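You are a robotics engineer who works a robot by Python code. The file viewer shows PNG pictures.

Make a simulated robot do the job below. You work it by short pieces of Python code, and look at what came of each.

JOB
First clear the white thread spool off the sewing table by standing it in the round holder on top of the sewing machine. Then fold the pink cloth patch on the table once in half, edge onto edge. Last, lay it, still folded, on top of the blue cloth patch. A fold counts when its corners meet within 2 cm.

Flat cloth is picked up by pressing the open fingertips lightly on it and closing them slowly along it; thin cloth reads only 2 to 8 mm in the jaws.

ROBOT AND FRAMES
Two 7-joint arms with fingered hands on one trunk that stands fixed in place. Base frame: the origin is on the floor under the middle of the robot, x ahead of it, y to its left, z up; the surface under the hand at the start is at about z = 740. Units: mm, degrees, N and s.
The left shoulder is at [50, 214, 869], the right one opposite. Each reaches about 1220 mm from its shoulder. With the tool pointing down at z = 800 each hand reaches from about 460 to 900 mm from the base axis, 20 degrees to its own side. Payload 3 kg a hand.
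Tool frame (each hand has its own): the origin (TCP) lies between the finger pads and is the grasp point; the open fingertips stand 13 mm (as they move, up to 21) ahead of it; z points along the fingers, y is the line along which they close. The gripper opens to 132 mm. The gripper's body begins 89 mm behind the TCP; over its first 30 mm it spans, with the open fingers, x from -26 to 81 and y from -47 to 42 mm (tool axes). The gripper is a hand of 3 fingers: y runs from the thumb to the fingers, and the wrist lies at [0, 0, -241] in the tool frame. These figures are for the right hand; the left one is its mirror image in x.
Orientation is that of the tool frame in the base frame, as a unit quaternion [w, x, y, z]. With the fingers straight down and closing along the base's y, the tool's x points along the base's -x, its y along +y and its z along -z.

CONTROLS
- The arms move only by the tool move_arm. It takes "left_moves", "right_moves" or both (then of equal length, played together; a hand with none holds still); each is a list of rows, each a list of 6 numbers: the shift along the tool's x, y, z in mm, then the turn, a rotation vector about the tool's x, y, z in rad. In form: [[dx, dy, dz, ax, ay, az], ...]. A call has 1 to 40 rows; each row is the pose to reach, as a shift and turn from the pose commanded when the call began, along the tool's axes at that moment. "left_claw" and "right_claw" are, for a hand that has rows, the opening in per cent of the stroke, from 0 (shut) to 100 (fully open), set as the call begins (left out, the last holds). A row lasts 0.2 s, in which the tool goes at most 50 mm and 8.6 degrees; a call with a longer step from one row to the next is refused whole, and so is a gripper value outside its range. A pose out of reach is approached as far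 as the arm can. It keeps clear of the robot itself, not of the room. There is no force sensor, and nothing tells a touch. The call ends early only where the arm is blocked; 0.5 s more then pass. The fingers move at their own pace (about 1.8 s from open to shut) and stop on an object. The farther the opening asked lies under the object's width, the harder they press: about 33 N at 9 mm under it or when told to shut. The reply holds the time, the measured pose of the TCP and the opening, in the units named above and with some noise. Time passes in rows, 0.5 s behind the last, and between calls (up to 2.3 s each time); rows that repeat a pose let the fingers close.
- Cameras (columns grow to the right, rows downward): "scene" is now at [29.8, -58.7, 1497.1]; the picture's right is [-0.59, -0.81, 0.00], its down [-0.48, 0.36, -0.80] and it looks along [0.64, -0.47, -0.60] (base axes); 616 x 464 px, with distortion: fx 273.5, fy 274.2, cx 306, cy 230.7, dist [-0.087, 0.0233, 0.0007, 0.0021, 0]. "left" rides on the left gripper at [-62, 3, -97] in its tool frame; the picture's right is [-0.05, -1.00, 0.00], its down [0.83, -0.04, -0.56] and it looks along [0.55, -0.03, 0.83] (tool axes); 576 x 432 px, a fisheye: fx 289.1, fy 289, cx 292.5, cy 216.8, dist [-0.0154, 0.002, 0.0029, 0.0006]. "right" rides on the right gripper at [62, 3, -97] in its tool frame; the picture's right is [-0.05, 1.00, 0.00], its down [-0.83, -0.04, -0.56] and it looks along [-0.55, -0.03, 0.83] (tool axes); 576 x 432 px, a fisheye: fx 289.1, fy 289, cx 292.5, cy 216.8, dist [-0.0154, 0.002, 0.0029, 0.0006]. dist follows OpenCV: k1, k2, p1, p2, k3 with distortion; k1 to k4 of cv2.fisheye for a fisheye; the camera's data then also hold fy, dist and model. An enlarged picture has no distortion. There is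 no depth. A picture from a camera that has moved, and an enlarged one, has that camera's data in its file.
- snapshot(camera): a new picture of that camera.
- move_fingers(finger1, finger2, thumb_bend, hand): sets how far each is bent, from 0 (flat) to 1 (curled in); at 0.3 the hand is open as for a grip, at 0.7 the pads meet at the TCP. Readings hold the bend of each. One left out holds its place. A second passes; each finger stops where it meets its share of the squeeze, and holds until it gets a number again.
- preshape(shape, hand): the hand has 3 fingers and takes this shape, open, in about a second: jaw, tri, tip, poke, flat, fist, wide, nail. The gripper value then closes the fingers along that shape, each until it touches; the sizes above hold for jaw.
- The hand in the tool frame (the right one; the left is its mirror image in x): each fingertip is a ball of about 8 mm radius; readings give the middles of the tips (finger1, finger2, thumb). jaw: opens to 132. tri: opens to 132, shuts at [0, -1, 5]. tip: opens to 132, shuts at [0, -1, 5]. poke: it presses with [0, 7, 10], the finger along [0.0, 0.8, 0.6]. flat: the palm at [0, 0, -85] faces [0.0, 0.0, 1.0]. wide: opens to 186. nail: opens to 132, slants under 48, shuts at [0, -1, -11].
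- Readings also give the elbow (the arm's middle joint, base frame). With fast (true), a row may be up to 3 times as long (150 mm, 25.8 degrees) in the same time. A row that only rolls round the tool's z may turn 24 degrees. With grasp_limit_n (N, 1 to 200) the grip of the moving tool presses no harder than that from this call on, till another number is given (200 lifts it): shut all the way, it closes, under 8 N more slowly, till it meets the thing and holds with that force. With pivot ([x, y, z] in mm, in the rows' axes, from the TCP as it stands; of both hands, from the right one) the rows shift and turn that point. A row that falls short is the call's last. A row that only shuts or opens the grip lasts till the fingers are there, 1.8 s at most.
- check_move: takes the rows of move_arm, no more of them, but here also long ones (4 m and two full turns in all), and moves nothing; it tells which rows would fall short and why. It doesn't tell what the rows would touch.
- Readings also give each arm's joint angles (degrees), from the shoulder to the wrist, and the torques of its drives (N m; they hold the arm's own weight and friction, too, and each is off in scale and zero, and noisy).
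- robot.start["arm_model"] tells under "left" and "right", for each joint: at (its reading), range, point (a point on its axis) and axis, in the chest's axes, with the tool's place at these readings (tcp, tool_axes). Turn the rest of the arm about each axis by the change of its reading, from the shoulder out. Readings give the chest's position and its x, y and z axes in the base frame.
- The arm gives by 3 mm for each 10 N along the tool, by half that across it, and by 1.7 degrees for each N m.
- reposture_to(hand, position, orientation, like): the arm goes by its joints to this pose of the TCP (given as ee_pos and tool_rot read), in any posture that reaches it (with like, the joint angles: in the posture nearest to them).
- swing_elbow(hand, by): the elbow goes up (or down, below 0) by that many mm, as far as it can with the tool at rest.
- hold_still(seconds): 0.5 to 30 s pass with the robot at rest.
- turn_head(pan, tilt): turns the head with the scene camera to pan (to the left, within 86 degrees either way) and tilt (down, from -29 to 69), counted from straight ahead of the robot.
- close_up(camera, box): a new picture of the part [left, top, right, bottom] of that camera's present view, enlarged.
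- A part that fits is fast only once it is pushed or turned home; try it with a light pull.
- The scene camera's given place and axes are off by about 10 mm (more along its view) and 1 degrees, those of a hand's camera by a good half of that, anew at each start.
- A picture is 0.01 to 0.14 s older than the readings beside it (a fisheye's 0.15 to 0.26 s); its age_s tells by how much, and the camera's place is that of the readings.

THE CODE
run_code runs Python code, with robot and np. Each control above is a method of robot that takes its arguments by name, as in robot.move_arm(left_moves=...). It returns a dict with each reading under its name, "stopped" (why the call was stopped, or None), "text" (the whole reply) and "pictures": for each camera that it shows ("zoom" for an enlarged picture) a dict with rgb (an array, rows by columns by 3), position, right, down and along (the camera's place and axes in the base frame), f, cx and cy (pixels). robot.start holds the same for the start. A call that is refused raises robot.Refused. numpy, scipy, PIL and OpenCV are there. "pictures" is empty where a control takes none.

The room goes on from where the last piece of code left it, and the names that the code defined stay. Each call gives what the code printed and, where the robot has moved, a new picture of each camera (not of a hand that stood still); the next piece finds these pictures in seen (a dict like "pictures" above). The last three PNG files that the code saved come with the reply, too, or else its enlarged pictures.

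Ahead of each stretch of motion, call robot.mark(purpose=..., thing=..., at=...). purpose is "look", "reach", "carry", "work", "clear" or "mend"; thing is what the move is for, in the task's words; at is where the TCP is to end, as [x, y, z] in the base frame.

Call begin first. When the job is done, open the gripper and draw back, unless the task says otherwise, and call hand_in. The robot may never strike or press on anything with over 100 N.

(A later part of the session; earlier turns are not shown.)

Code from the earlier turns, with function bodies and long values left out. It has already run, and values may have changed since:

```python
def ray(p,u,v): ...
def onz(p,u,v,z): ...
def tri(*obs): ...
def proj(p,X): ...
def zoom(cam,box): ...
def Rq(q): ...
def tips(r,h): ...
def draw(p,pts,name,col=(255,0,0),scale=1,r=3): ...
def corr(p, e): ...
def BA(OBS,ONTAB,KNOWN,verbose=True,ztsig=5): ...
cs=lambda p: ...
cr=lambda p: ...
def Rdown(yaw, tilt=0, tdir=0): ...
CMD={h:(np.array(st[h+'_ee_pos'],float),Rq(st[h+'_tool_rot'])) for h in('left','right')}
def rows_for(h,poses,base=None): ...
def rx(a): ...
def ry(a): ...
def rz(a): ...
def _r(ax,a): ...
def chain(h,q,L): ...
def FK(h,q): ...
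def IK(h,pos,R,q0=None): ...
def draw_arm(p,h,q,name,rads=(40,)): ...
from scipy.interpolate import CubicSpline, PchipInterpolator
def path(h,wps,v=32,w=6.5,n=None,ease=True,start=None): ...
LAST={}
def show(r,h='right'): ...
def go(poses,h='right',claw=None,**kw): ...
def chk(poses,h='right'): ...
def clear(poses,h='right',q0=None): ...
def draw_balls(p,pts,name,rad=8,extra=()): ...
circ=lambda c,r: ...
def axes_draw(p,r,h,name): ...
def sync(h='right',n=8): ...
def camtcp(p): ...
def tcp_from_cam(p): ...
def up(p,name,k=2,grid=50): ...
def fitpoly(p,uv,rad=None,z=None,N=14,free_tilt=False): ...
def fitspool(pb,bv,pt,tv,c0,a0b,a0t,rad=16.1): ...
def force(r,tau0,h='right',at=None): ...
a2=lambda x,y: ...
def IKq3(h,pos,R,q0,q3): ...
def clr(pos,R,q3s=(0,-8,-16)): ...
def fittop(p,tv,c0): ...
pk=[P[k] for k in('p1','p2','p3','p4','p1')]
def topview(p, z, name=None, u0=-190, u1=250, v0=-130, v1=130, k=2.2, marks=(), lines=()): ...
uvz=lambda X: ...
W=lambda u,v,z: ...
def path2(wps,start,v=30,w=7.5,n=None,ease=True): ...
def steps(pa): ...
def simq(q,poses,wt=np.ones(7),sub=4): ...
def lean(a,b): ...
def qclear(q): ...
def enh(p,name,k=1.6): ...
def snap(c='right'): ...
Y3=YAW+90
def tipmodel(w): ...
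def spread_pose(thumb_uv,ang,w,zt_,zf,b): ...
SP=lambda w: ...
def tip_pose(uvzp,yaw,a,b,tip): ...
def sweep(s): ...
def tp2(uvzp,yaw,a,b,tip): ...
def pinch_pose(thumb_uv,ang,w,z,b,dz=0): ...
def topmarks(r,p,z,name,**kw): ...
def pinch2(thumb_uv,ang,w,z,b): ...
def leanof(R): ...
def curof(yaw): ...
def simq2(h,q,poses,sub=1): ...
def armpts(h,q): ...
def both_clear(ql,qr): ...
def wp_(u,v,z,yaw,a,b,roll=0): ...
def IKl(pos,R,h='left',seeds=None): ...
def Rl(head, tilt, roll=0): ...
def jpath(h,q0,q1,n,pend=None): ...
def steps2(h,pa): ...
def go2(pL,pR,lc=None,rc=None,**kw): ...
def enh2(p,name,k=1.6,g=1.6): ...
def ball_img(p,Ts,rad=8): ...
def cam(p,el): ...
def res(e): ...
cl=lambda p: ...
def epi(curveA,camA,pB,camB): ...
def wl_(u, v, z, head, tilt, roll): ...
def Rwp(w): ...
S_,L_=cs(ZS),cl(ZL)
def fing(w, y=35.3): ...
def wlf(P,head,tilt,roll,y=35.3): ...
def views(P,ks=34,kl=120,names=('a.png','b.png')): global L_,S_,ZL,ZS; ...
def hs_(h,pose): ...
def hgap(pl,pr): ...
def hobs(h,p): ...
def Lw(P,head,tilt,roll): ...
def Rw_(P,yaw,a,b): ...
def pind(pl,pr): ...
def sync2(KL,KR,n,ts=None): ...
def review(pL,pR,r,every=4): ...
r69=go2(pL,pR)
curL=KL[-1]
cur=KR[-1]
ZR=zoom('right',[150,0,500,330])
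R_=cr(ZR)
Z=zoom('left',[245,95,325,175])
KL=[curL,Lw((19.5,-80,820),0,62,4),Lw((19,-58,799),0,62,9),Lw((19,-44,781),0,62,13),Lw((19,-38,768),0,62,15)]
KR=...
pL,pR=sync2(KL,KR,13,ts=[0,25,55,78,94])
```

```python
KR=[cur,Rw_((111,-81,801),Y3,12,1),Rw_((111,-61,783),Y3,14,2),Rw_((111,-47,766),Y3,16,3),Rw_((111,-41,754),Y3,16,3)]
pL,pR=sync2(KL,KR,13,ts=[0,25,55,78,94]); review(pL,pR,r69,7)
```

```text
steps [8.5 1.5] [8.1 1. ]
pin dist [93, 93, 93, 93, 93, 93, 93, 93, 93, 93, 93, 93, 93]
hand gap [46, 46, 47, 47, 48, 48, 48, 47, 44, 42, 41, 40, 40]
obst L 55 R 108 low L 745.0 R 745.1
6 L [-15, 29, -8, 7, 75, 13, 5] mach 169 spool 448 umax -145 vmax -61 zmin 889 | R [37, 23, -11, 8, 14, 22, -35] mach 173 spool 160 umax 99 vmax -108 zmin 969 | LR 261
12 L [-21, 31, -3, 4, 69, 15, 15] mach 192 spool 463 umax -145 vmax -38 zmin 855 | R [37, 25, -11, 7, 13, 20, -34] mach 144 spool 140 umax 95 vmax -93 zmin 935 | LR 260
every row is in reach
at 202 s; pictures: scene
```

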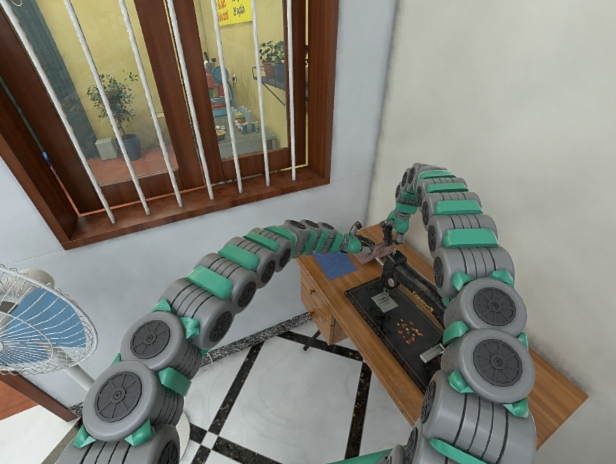

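```python
KL[-1]=Lw((19,-38,770),0,62,15)
pL,pR=sync2(KL,KR,13,ts=[0,25,55,78,94])
robot.mark(purpose='work',thing='pink cloth patch',at=[float(x) for x in KR[-1][0]])
r70=go2(pL,pR); curL=KL[-1]; cur=KR[-1]
views((60,-60,755),24,130); ZR=zoom('right',[110,0,450,300]); enh2(ZR,'c.png',1.8,2)
```

```text
left t 205.4 uvz [ 13.9 -36.4 771.2] cmd [ 14.6 -38.  772.3] w 0.0 bend [0.72, 0.72, 0.7] tips [[-12.2, 3.4, 5.9], [11.9, 3.5, 5.7], [0.2, -1.5, 4.2]] 
  q [-20.4, 31.2, -2.9, 3.9, 68.4, 15.0, 15.7] tau [0.96, -29.32, 0.44, -4.87, 0.98, 0.13, -0.03]
right t 205.4 uvz [104.5 -42.8 761.7] cmd [104.6 -43.2 761.4] w 0.0 bend [0.74, 0.71, 0.7] tips [[11.6, -3.9, 3.8], [-12.0, 2.3, 6.3], [-0.2, -1.4, 2.2]] 
  q [36.1, 24.6, -11.0, 7.4, 12.9, 20.1, -34.3] tau [0.0, -22.32, 1.4, -4.32, 0.25, -0.18, -0.05]
at 208 s; pictures: scene, right, left, a.png, b.png, c.png
```

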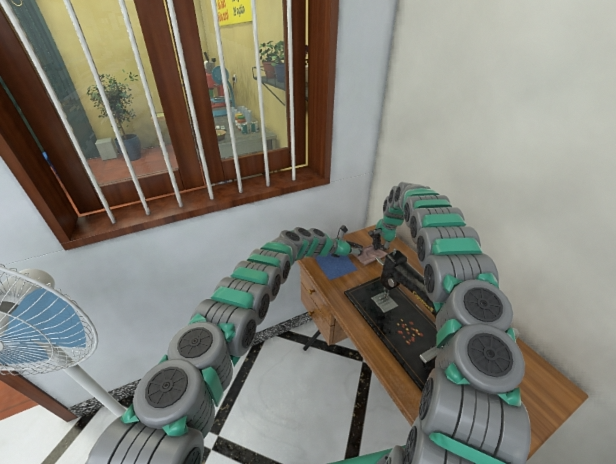

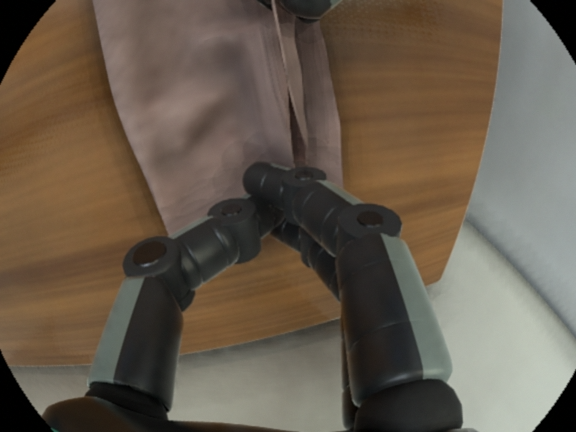

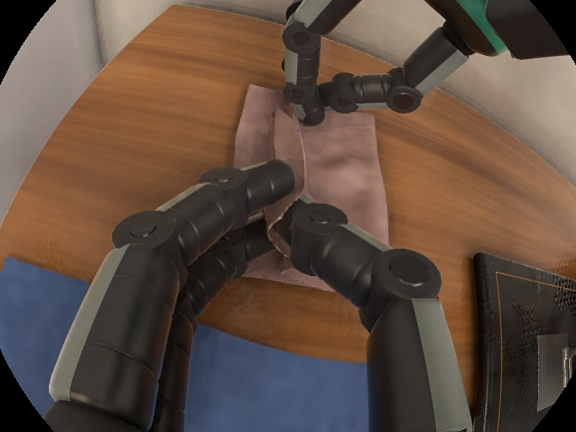

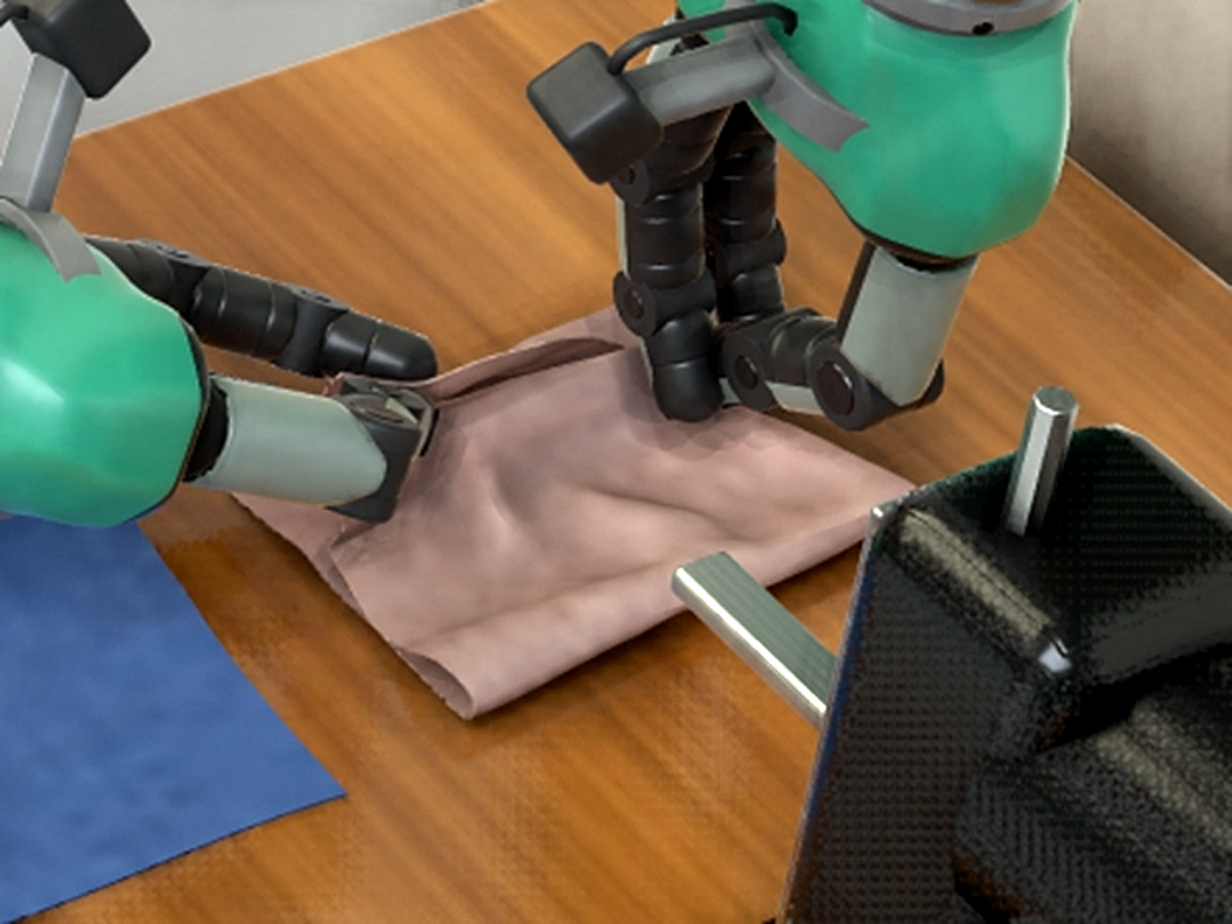

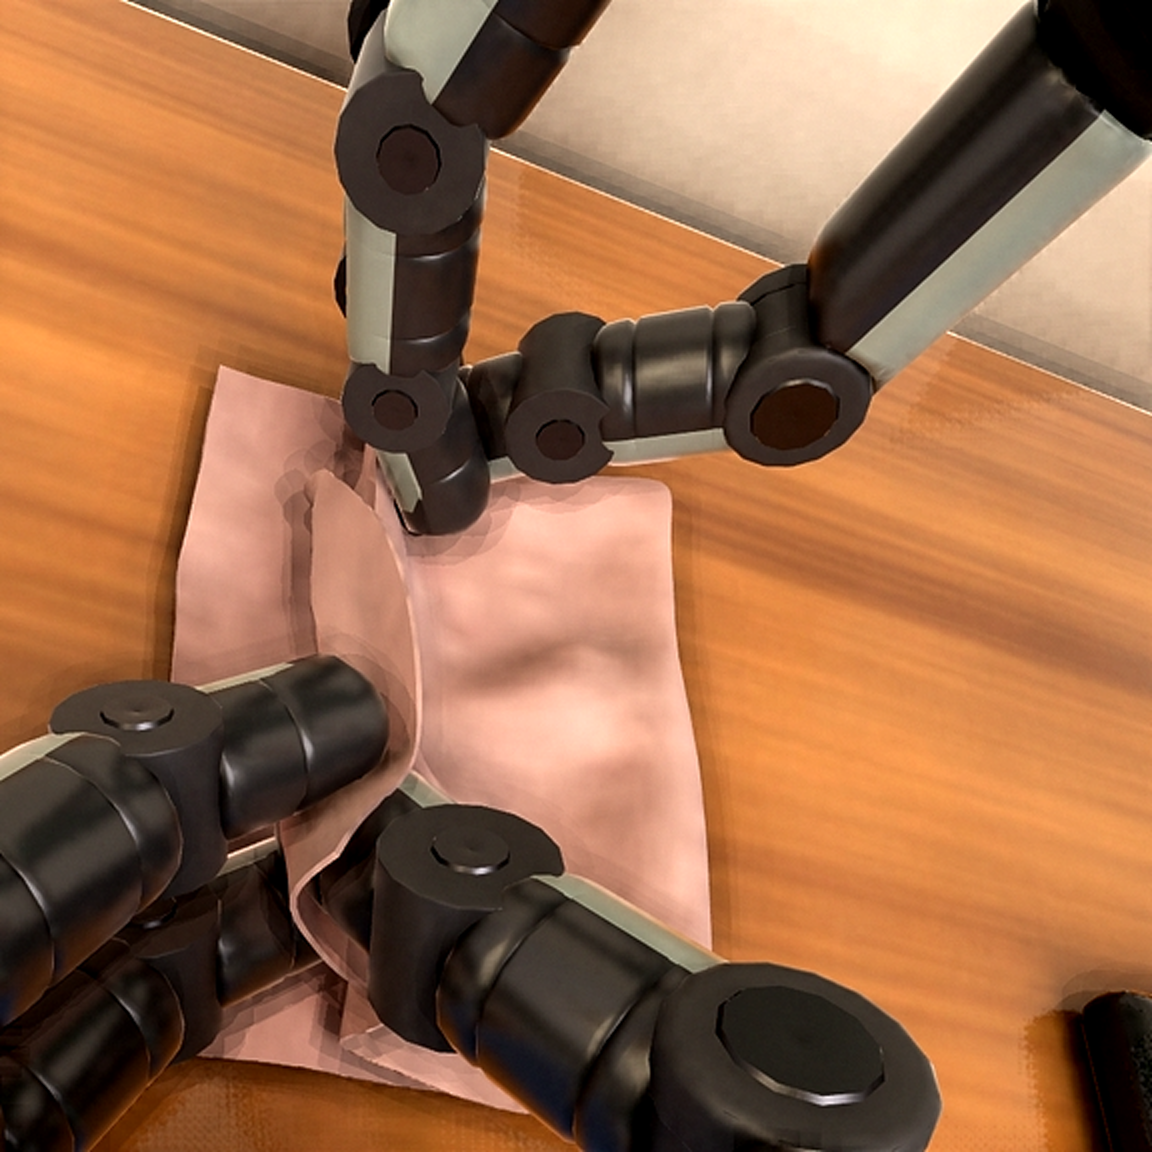

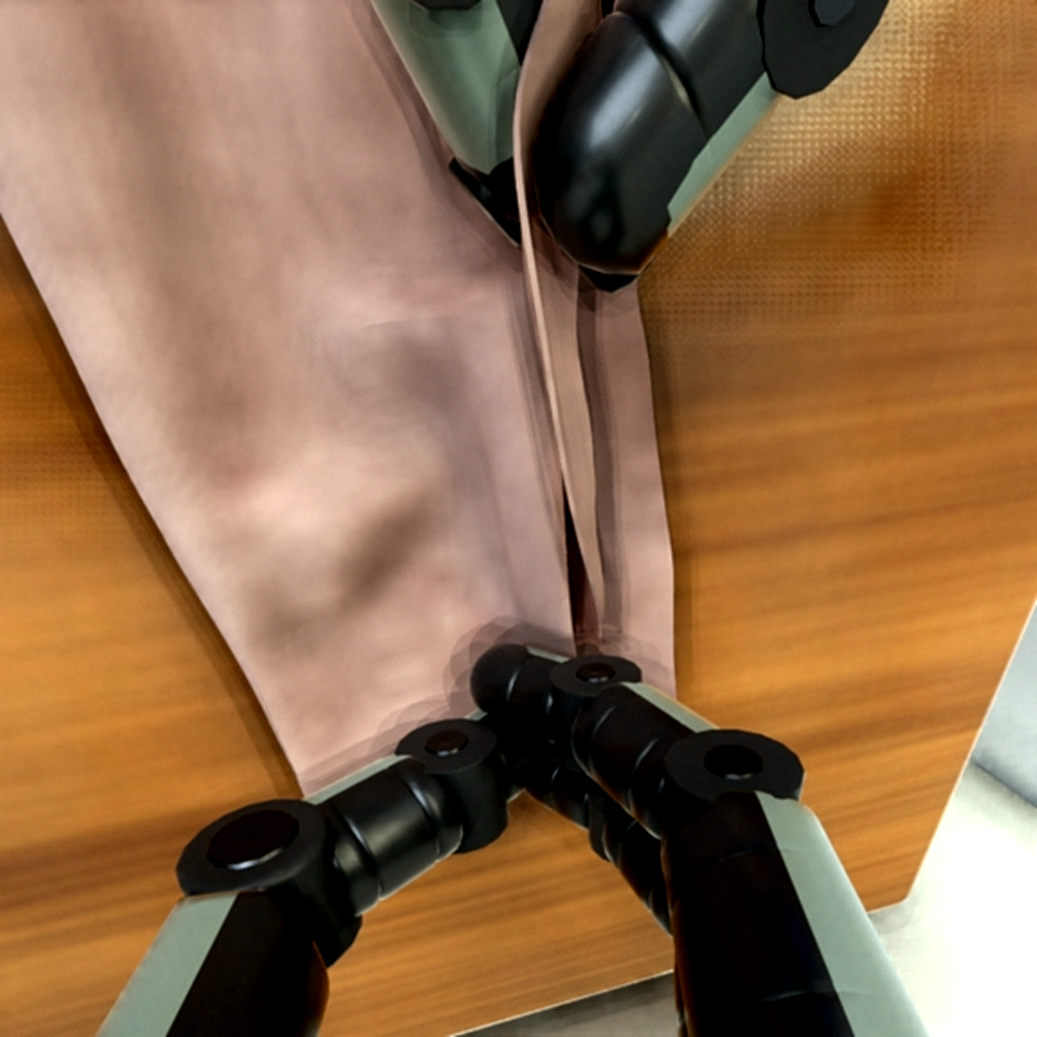

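```python
R_=cr(ZR)
print('p1',uvz(onz(L_,219/2,366/2,741)).round(1),'crease R end',uvz(onz(L_,670/2,487/2,747)).round(1),uvz(onz(R_,303/1.8,797/1.8,746)).round(1))
print('p4',uvz(onz(S_,231/2,493/2,741)).round(1),'crease L end',uvz(onz(S_,473/2,712/2,744)).round(1),uvz(onz(S_,470/2,700/2,746)).round(1))
print('crease mid',uvz(onz(L_,700/2,780/2,747)).round(1),uvz(onz(L_,712/2,945/2,747)).round(1),uvz(onz(R_,0,215/1.8,746)).round(1),uvz(onz(R_,120/1.8,460/1.8,746)).round(1))
print('edge mid',uvz(onz(L_,173/2,670/2,741)).round(1),uvz(onz(R_,637/1.8,290/1.8,741)).round(1),uvz(onz(R_,674/1.8,560/1.8,741)).round(1))
print(pk if 'pk' in globals() else None)
```

```text
p1 [124.6  -1.1 741. ] crease R end [126.6 -93.6 747. ] [118.2 -91.4 746. ]
p4 [ -8.9 -17.5 741. ] crease L end [ -2.8 -99.5 744. ] [ -2.7 -97.8 746. ]
crease mid [ 55.7 -98.6 747. ] [ 25.4 -99.9 747. ] [ 24.3 -97.9 746. ] [ 51. -97. 746.]
edge mid [ 51.9 -10.1 741. ] [ 33.5 -14.4 741. ] [ 78.9  -4.7 741. ]
[array([ 913.9, -340.6,  738.2]), array([ 964.6, -529.9,  738. ]), array([ 842.9, -564.2,  737.7]), array([ 790.1, -374.4,  737.9]), array([ 913.9, -340.6,  738.2])]
at 208 s; pictures: none, as the robot has not moved
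```

```python
robot.mark(purpose='clear',thing='pink cloth patch',at=[float(x) for x in CMD['right'][0]])
wL=Lw((15,-35,773),0,62,15); wR=Rw_((111,-41,758),Y3,16,3)
pL,pR=sync2([curL,wL],[cur,wR],4)
r71=go2(pL,pR,lc=22,rc=22); curL=wL; cur=wR
```

```text
left t 209.8 uvz [  8.1 -32.6 772.3] cmd [ 10.6 -35.  775.3] w 30.4 bend [0.61, 0.61, 0.61] tips [[-11.2, 22.4, 4.8], [11.0, 22.6, 4.5], [-0.5, -23.7, 3.9]] 
  q [-19.7, 30.9, -3.2, 4.2, 69.2, 14.9, 14.7] tau [0.1, -29.37, -0.28, -4.14, 0.99, -0.09, 0.02]
right t 209.8 uvz [103.7 -42.4 763.8] cmd [104.6 -43.2 765.4] w 28.6 bend [0.61, 0.61, 0.61] tips [[12.1, 22.1, 5.5], [-11.8, 21.3, 5.7], [0.4, -23.9, 4.1]] 
  q [36.1, 24.5, -11.0, 7.4, 13.0, 20.2, -34.3] tau [-0.43, -22.13, 1.65, -3.75, 0.24, -0.25, 0.01]
at 210 s; pictures: scene, right, left
```

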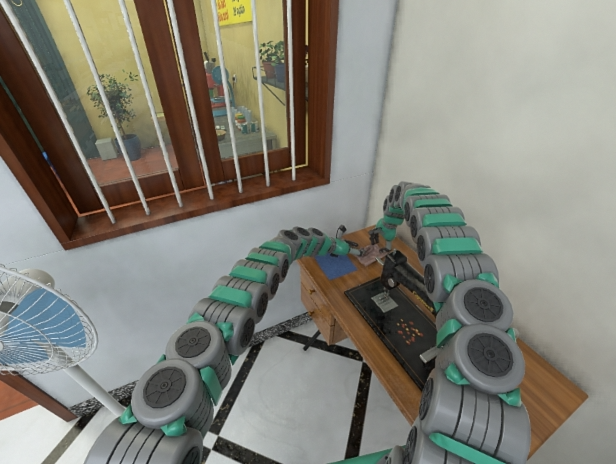

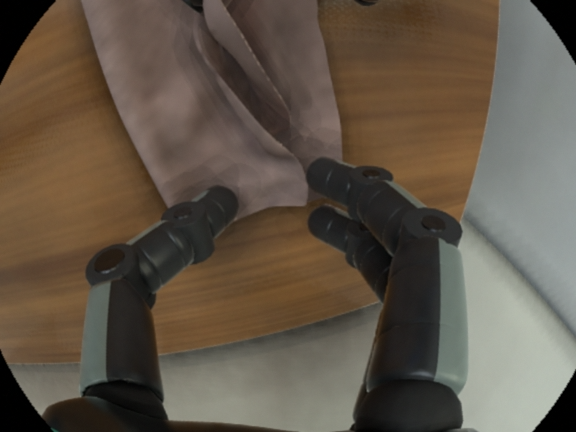

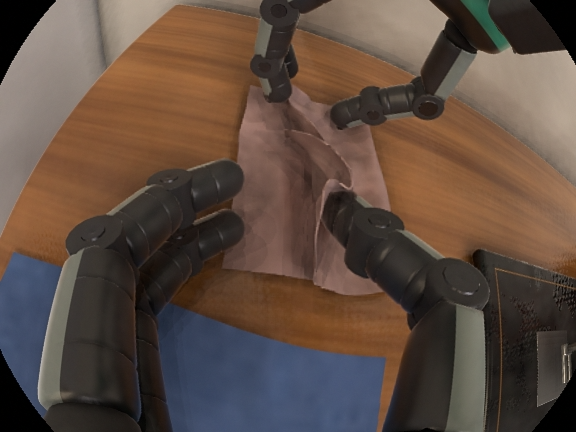

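```python
views((60,-50,755),24,130); ZR=zoom('right',[110,0,450,300]); enh2(ZR,'c.png',1.8,2)
```

```text
at 212 s; pictures: a.png, b.png, c.png
```

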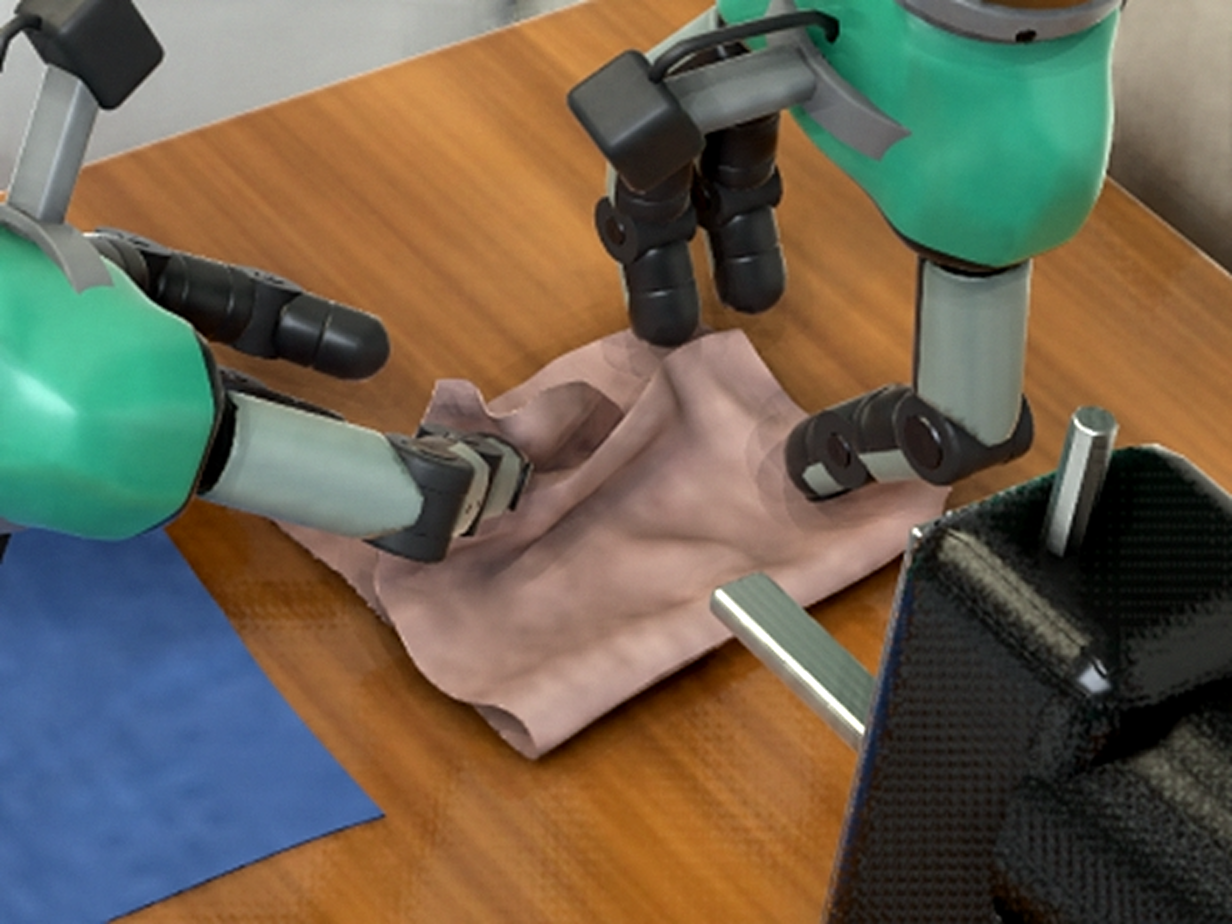

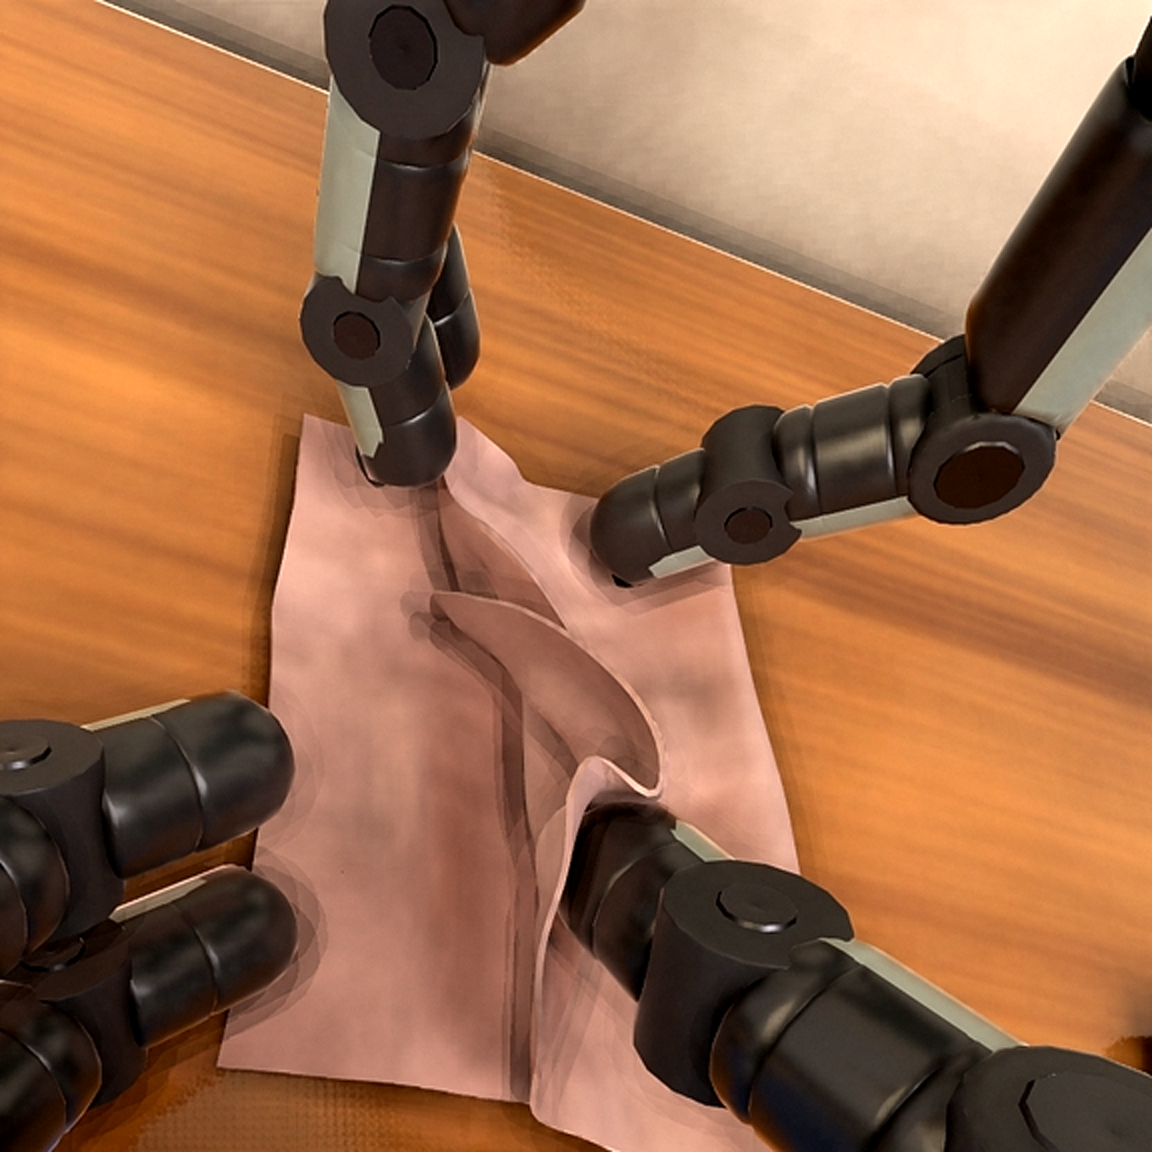

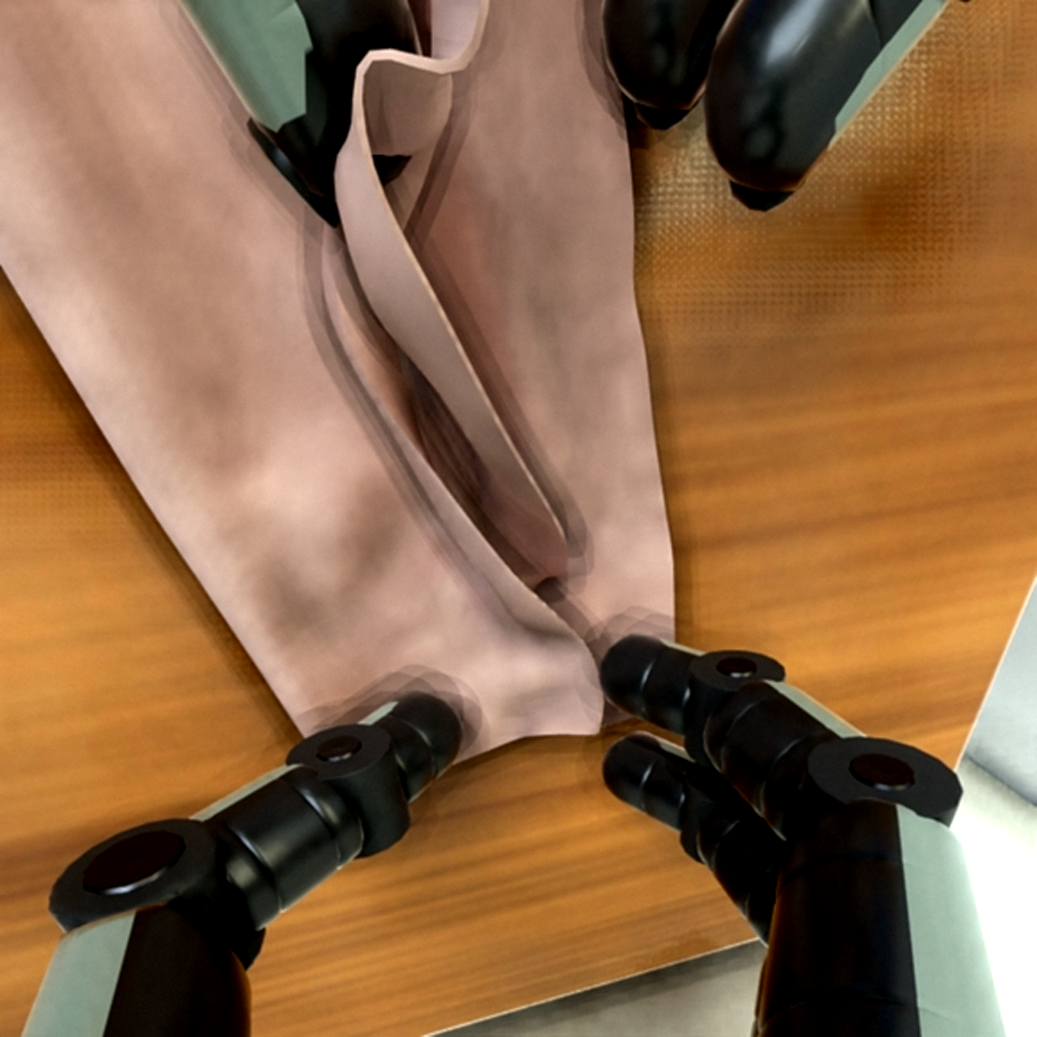

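```python
Z1=zoom('right',[180,0,280,70]); enh2(Z1,'a.png',1.8,2.2)
Z2=zoom('left',[245,70,355,180]); enh2(Z2,'b.png',1.8,2)
Z3=zoom('right',[240,120,370,250]); enh2(Z3,'c.png',1.8,2.4)
```

```text
at 212 s; pictures: a.png, b.png, c.png
```

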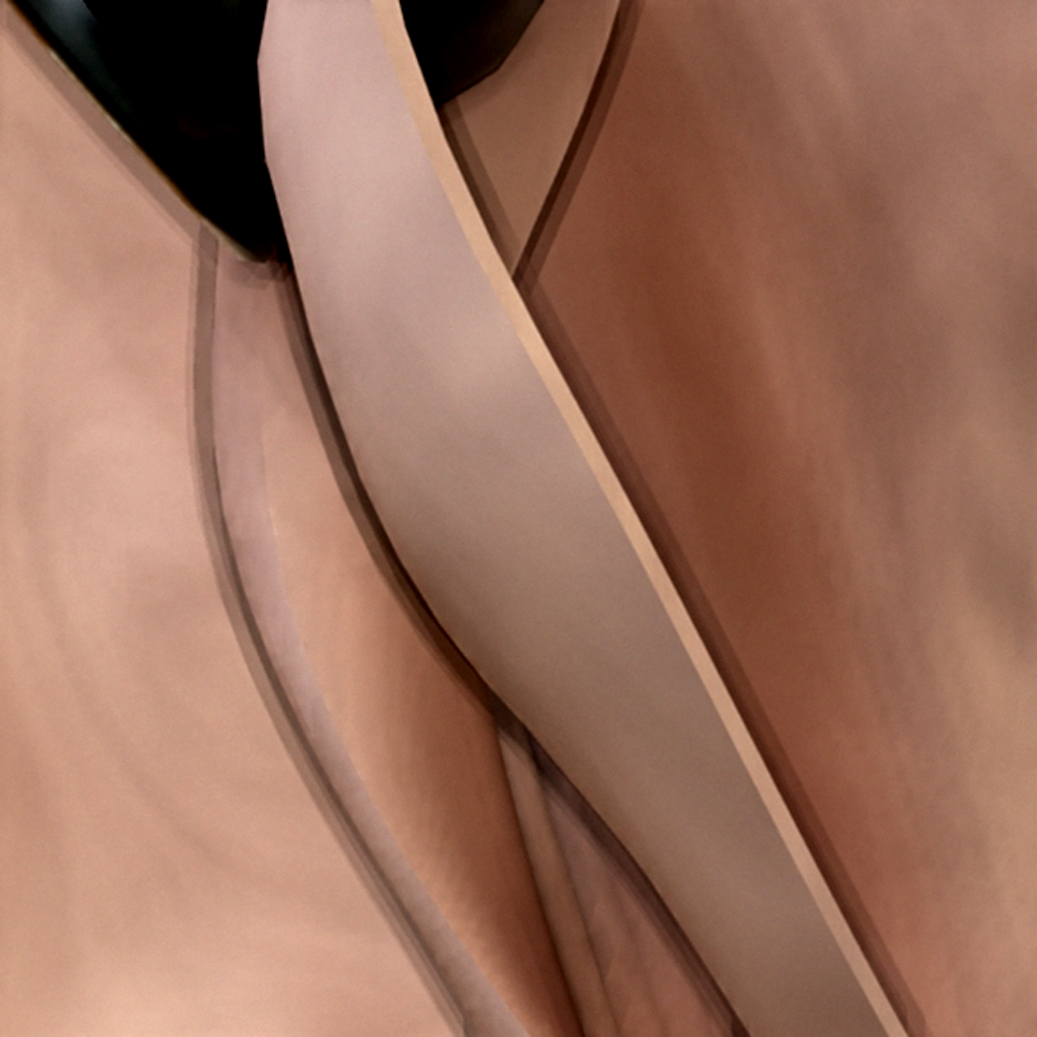

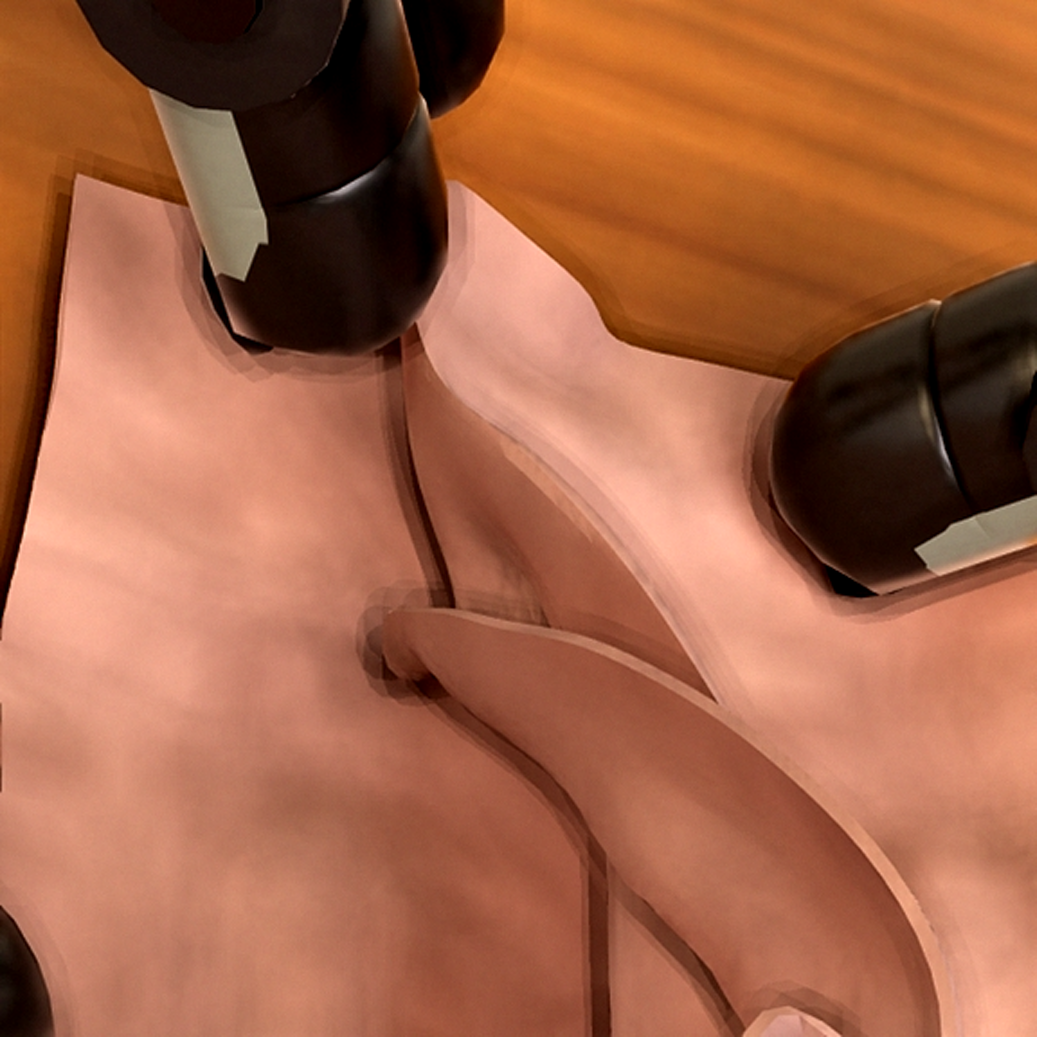

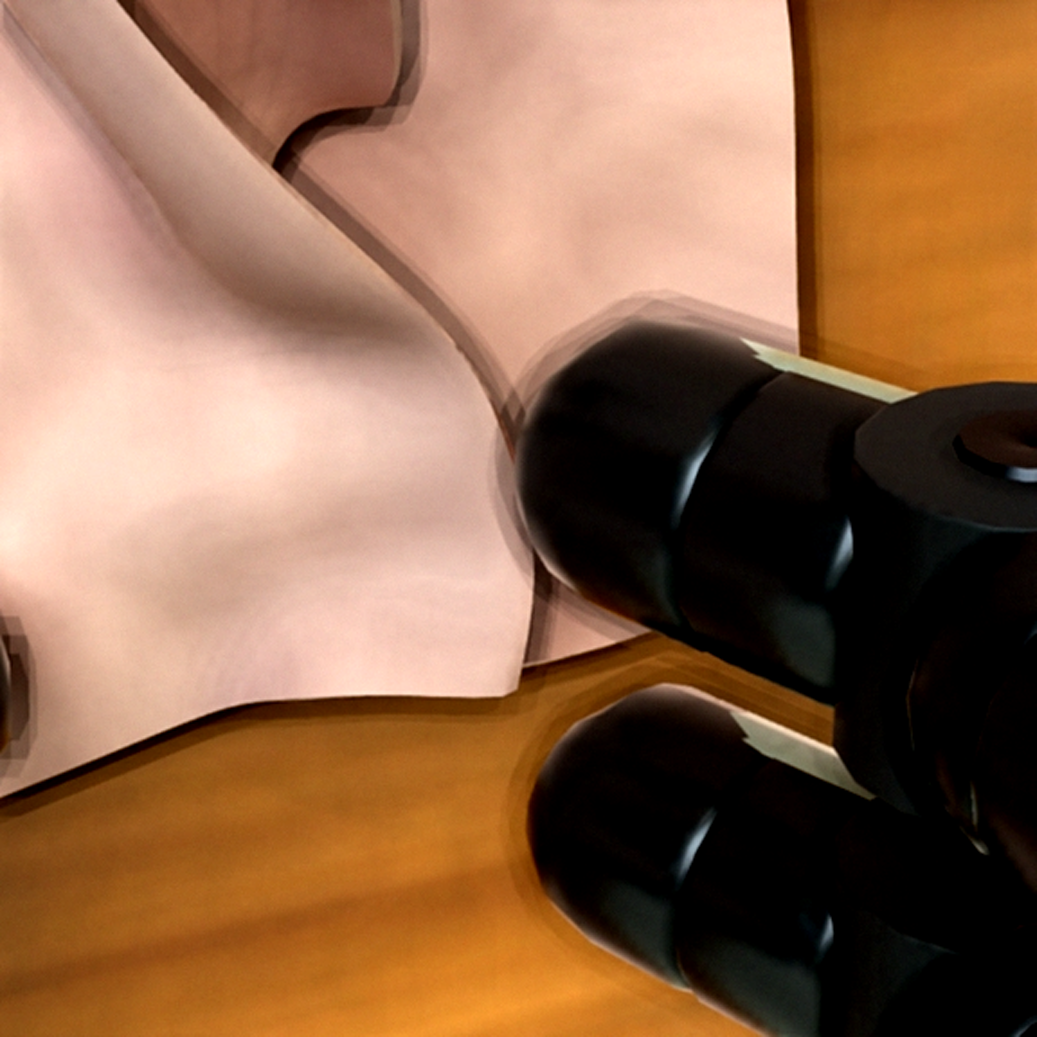

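```python
R_=cr(ZR)
def epi2(curveA,camA,kA,pB,camB,kB):
    A=np.array(curveA,float); t=np.linspace(0,1,len(A)); f=PchipInterpolator(t,A); best=None
    for s in np.linspace(0,1,300):
        X,rs=tri((camA,*(f(s)/kA)),(camB,pB[0]/kB,pB[1]/kB))
        if best is None or rs[0]<best[0]: best=(rs[0],uvz(X).round(1),f(s).round())
    return best
def tr3(*ob): 
    X,rs=tri(*ob); return uvz(X).round(1),rs
print('edge peak',tr3((L_,435/2,597/2),(R_,567/1.8,560/1.8),(S_,622/2,412/2)))
print('ridge end',tr3((L_,460/2,417/2),(R_,598/1.8,735/1.8),(S_,740/2,330/2)))
print('edge at thumb',tr3((L_,657/2,795/2),(R_,368/1.8,55/1.8),(S_,492/2,415/2)))
print('edge fold',tr3((L_,590/2,760/2),(R_,462/1.8,66/1.8),(S_,470/2,381/2)))
edgeS=[(492,415),(520,405),(550,388),(580,381),(605,393),(622,412)]
for pB in [(375,170),(430,290),(490,425),(540,500)]: print('edge',epi2(edgeS,S_,2,pB,R_,1.8))
ridgeS=[(740,330),(700,335),(665,355),(635,405),(590,460),(530,510)]
for pB in [(592,660),(560,620),(480,530),(400,420)]: print('ridge',epi2(ridgeS,S_,2,pB,R_,1.8))
print('p1',uvz(onz(L_,303/2,415/2,741)).round(1),'p4',uvz(onz(L_,217/2,1066/2,741)).round(1),'wall foot',uvz(onz(L_,532/2,1105/2,744)).round(1))
print('crease L',uvz(onz(S_,535/2,752/2,743)).round(1))
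print([uvz(t).round(1) for t in tips(r71,'left')],[uvz(t).round(1) for t in tips(r71,'right')])
```

```text
edge peak (array([ 73.4, -32. , 751.4]), [0.3, 0.3, 0.5])
ridge end (array([107.2, -28.9, 760.9]), [0.3, 1.7, 1.5])
edge at thumb (array([ 17.5, -55.8, 788.6]), [0.8, 1.1, 1.1])
edge fold (array([ 18.1, -47.5, 790.5]), [0.6, 1.8, 1.9])
edge (0.0, array([ 25.9, -57.1, 792.6]), array([536., 395.]))
edge (0.0, array([ 33.6, -53.8, 789.8]), array([555., 386.]))
edge (0.0, array([ 46. , -48.4, 782.4]), array([584., 381.]))
edge (0.0, array([ 57.9, -40.2, 769.7]), array([599., 389.]))
ridge (0.0, array([ 88.2, -31.4, 765.9]), array([686., 340.]))
ridge (0.0, array([ 76.7, -38.6, 771.7]), array([667., 353.]))
ridge (0.0, array([ 60.3, -50.2, 773.3]), array([638., 400.]))
ridge (0.0, array([ 45.8, -58.6, 773.3]), array([606., 443.]))
p1 [120.  -1. 741.] p4 [ -8.3 -18.2 741. ] wall foot [ -4.9 -60.5 744. ]
crease L [  -0.9 -105.8  743. ]
[array([ 14.6,  -8. , 774.5]), array([  4.2, -13.6, 755.7]), array([ 14.7, -55.3, 776.2])] [array([ 91.7, -19.5, 764. ]), array([115.6, -20.4, 764.8]), array([103.7, -64.2, 753.2])]
at 212 s; pictures: none, as the robot has not moved
```

```python
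wR=Rw_((107,-31,757),Y3+8,14,3)
pR=path2([wR],cur,n=5)+[None]*0; pR=pR+[pR[-1]]*4
print([uvz(pR[-1][0]+pR[-1][1]@t).round(1) for t in tipmodel(0)])
robot.mark(purpose='mend',thing='pink cloth patch',at=[float(x) for x in wR[0]])
r72=go2(None,pR,rc=0,grasp_limit_n=12); cur=wR
```

```text
[array([ 87.9, -26.2, 759.7]), array([111.6, -23.3, 762.3]), array([102.2, -41.4, 758.4])]
right t 213.7 uvz [100.1 -32.4 765.1] cmd [100.7 -33.7 764.2] w 0.1 bend [0.7, 0.72, 0.7] tips [[11.7, 6.1, 6.7], [-11.6, 1.8, 4.7], [-0.6, -3.5, 4.8]] 
  q [38.7, 26.0, -13.2, 4.7, 9.8, 22.7, -37.8] tau [-0.52, -20.95, 1.43, -3.66, 0.09, -0.26, 0.06]
at 214 s; pictures: scene, right
```

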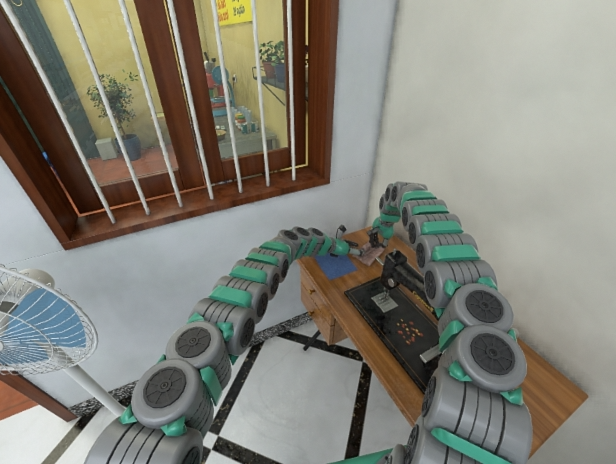

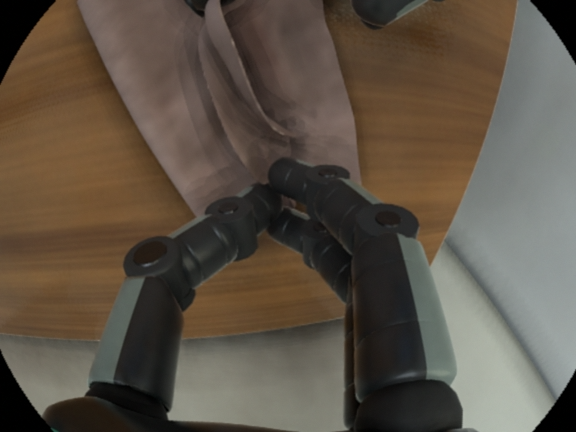

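```python
views((70,-40,760),20,100); ZR=zoom('right',[110,0,450,300]); enh2(ZR,'c.png',1.6,2)
```

```text
at 218 s; pictures: a.png, b.png, c.png
```

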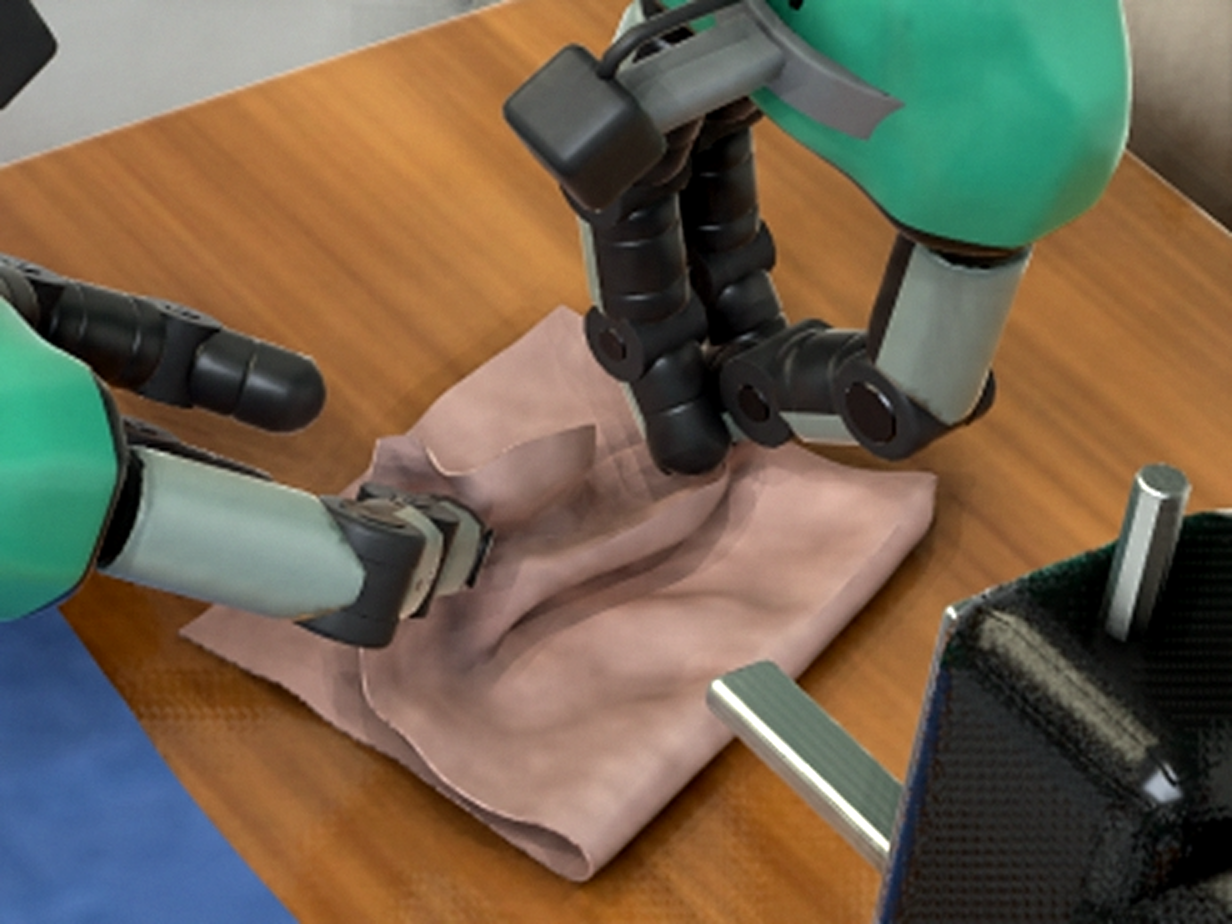

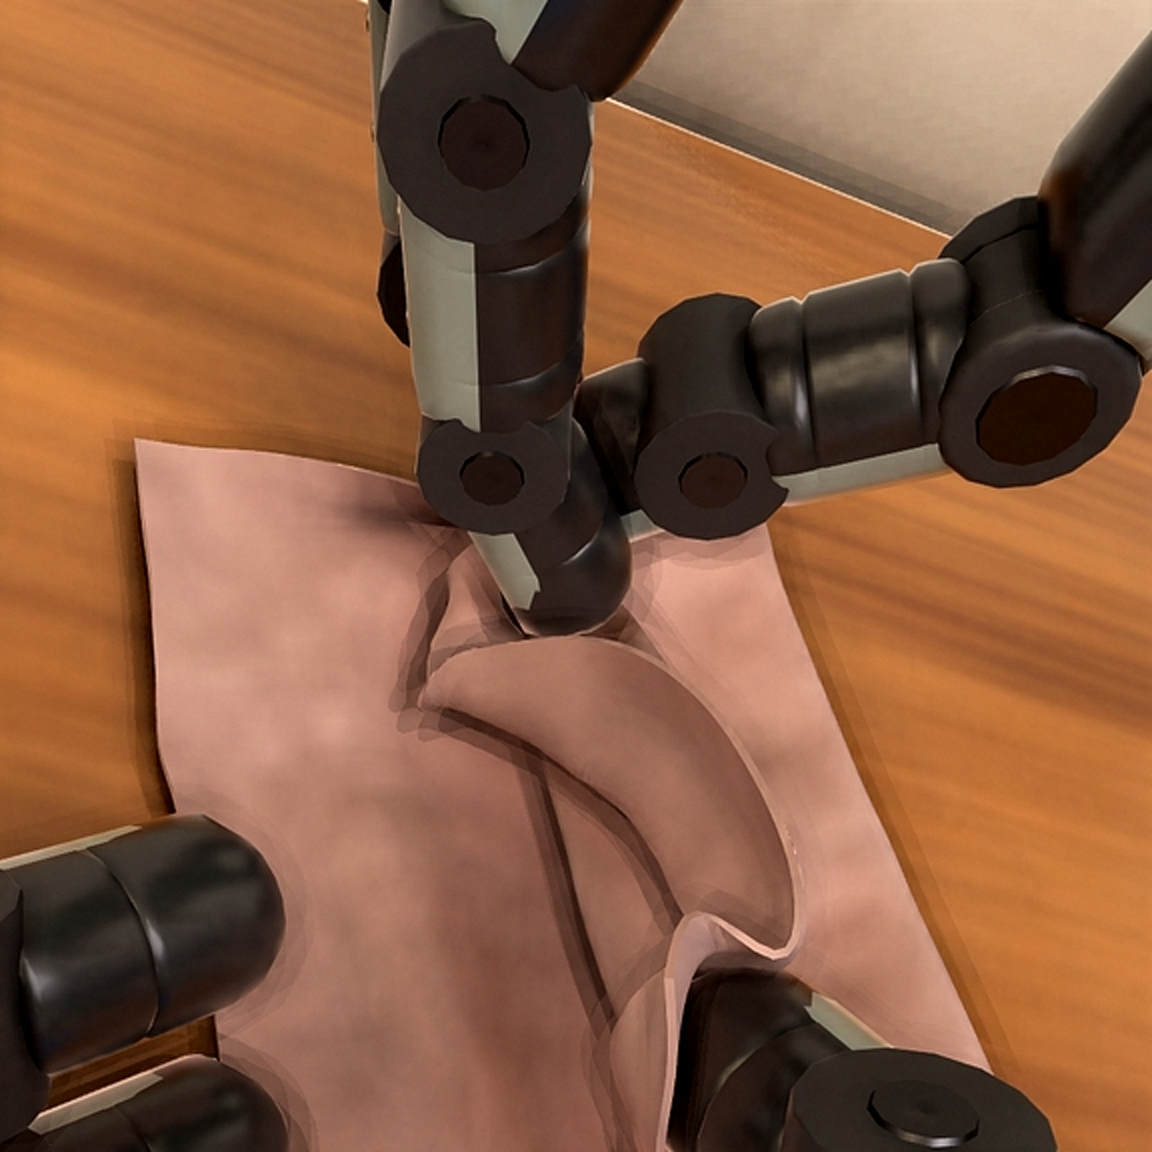

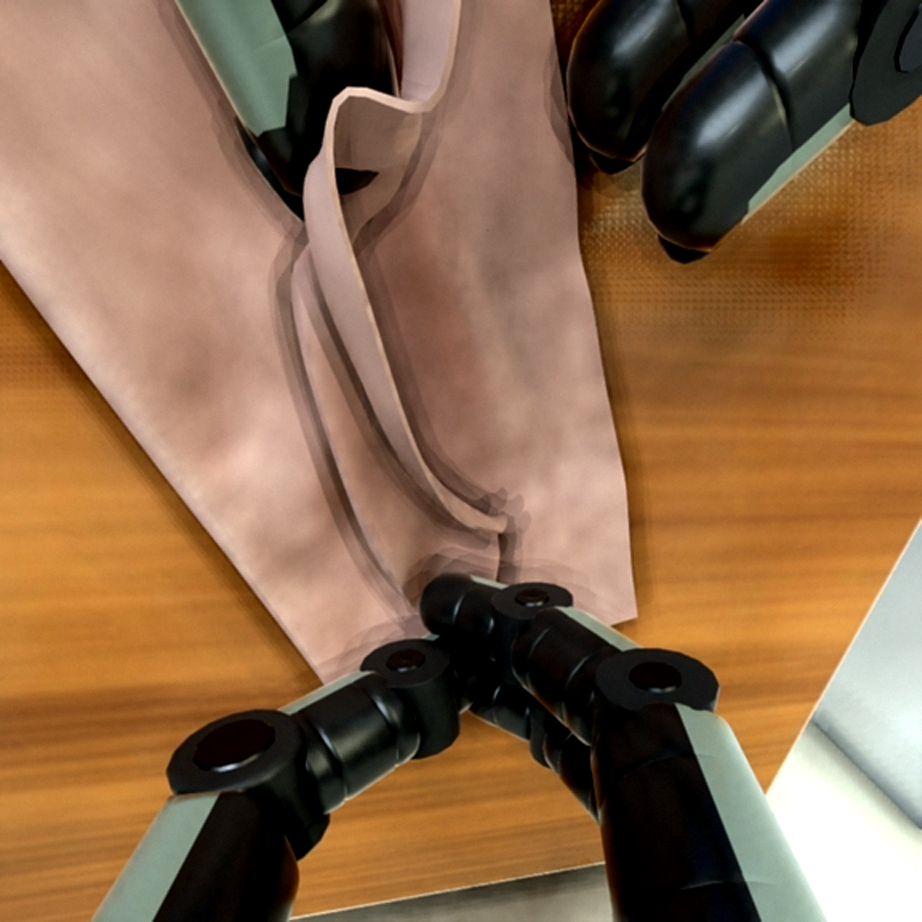

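```python
R_=cr(ZR)
print('p1',tr3((S_,562/2,305/2),(L_,135/2,437/2),(R_,637/1.6,617/1.6)))
print('p4',uvz(onz(S_,180/2,633/2,741)).round(1),'crease',uvz(onz(S_,585/2,880/2,742)).round(1),uvz(onz(S_,935/2,480/2,749)).round(1))
print('edge kink',tr3((S_,595/2,427/2),(L_,500/2,642/2)),tr3((L_,420/2,700/2),(R_,503/1.6,527/1.6)))
Z2=zoom('left',[250,70,340,160]); enh2(Z2,'a.png',1.8,2)
Z3=zoom('right',[230,110,350,230]); enh2(Z3,'b.png',1.8,2.4)
print(LAST['r']['right_fingertips'])
```

```text
p1 (array([100.9,  16.4, 746.4]), [1.4, 0.7, 1.1])
p4 [-15.6 -27.1 741. ] crease [  12.6 -112.5  742. ] [129.3 -58.8 749. ]
edge kink (array([ 69. , -32.2, 763.2]), [0.3, 0.3]) (array([ 76.5, -25.3, 743.9]), [0.9, 0.9])
[[11.7, 6.1, 6.7], [-11.6, 1.8, 4.7], [-0.6, -3.5, 4.8]]
at 220 s; pictures: a.png, b.png
```

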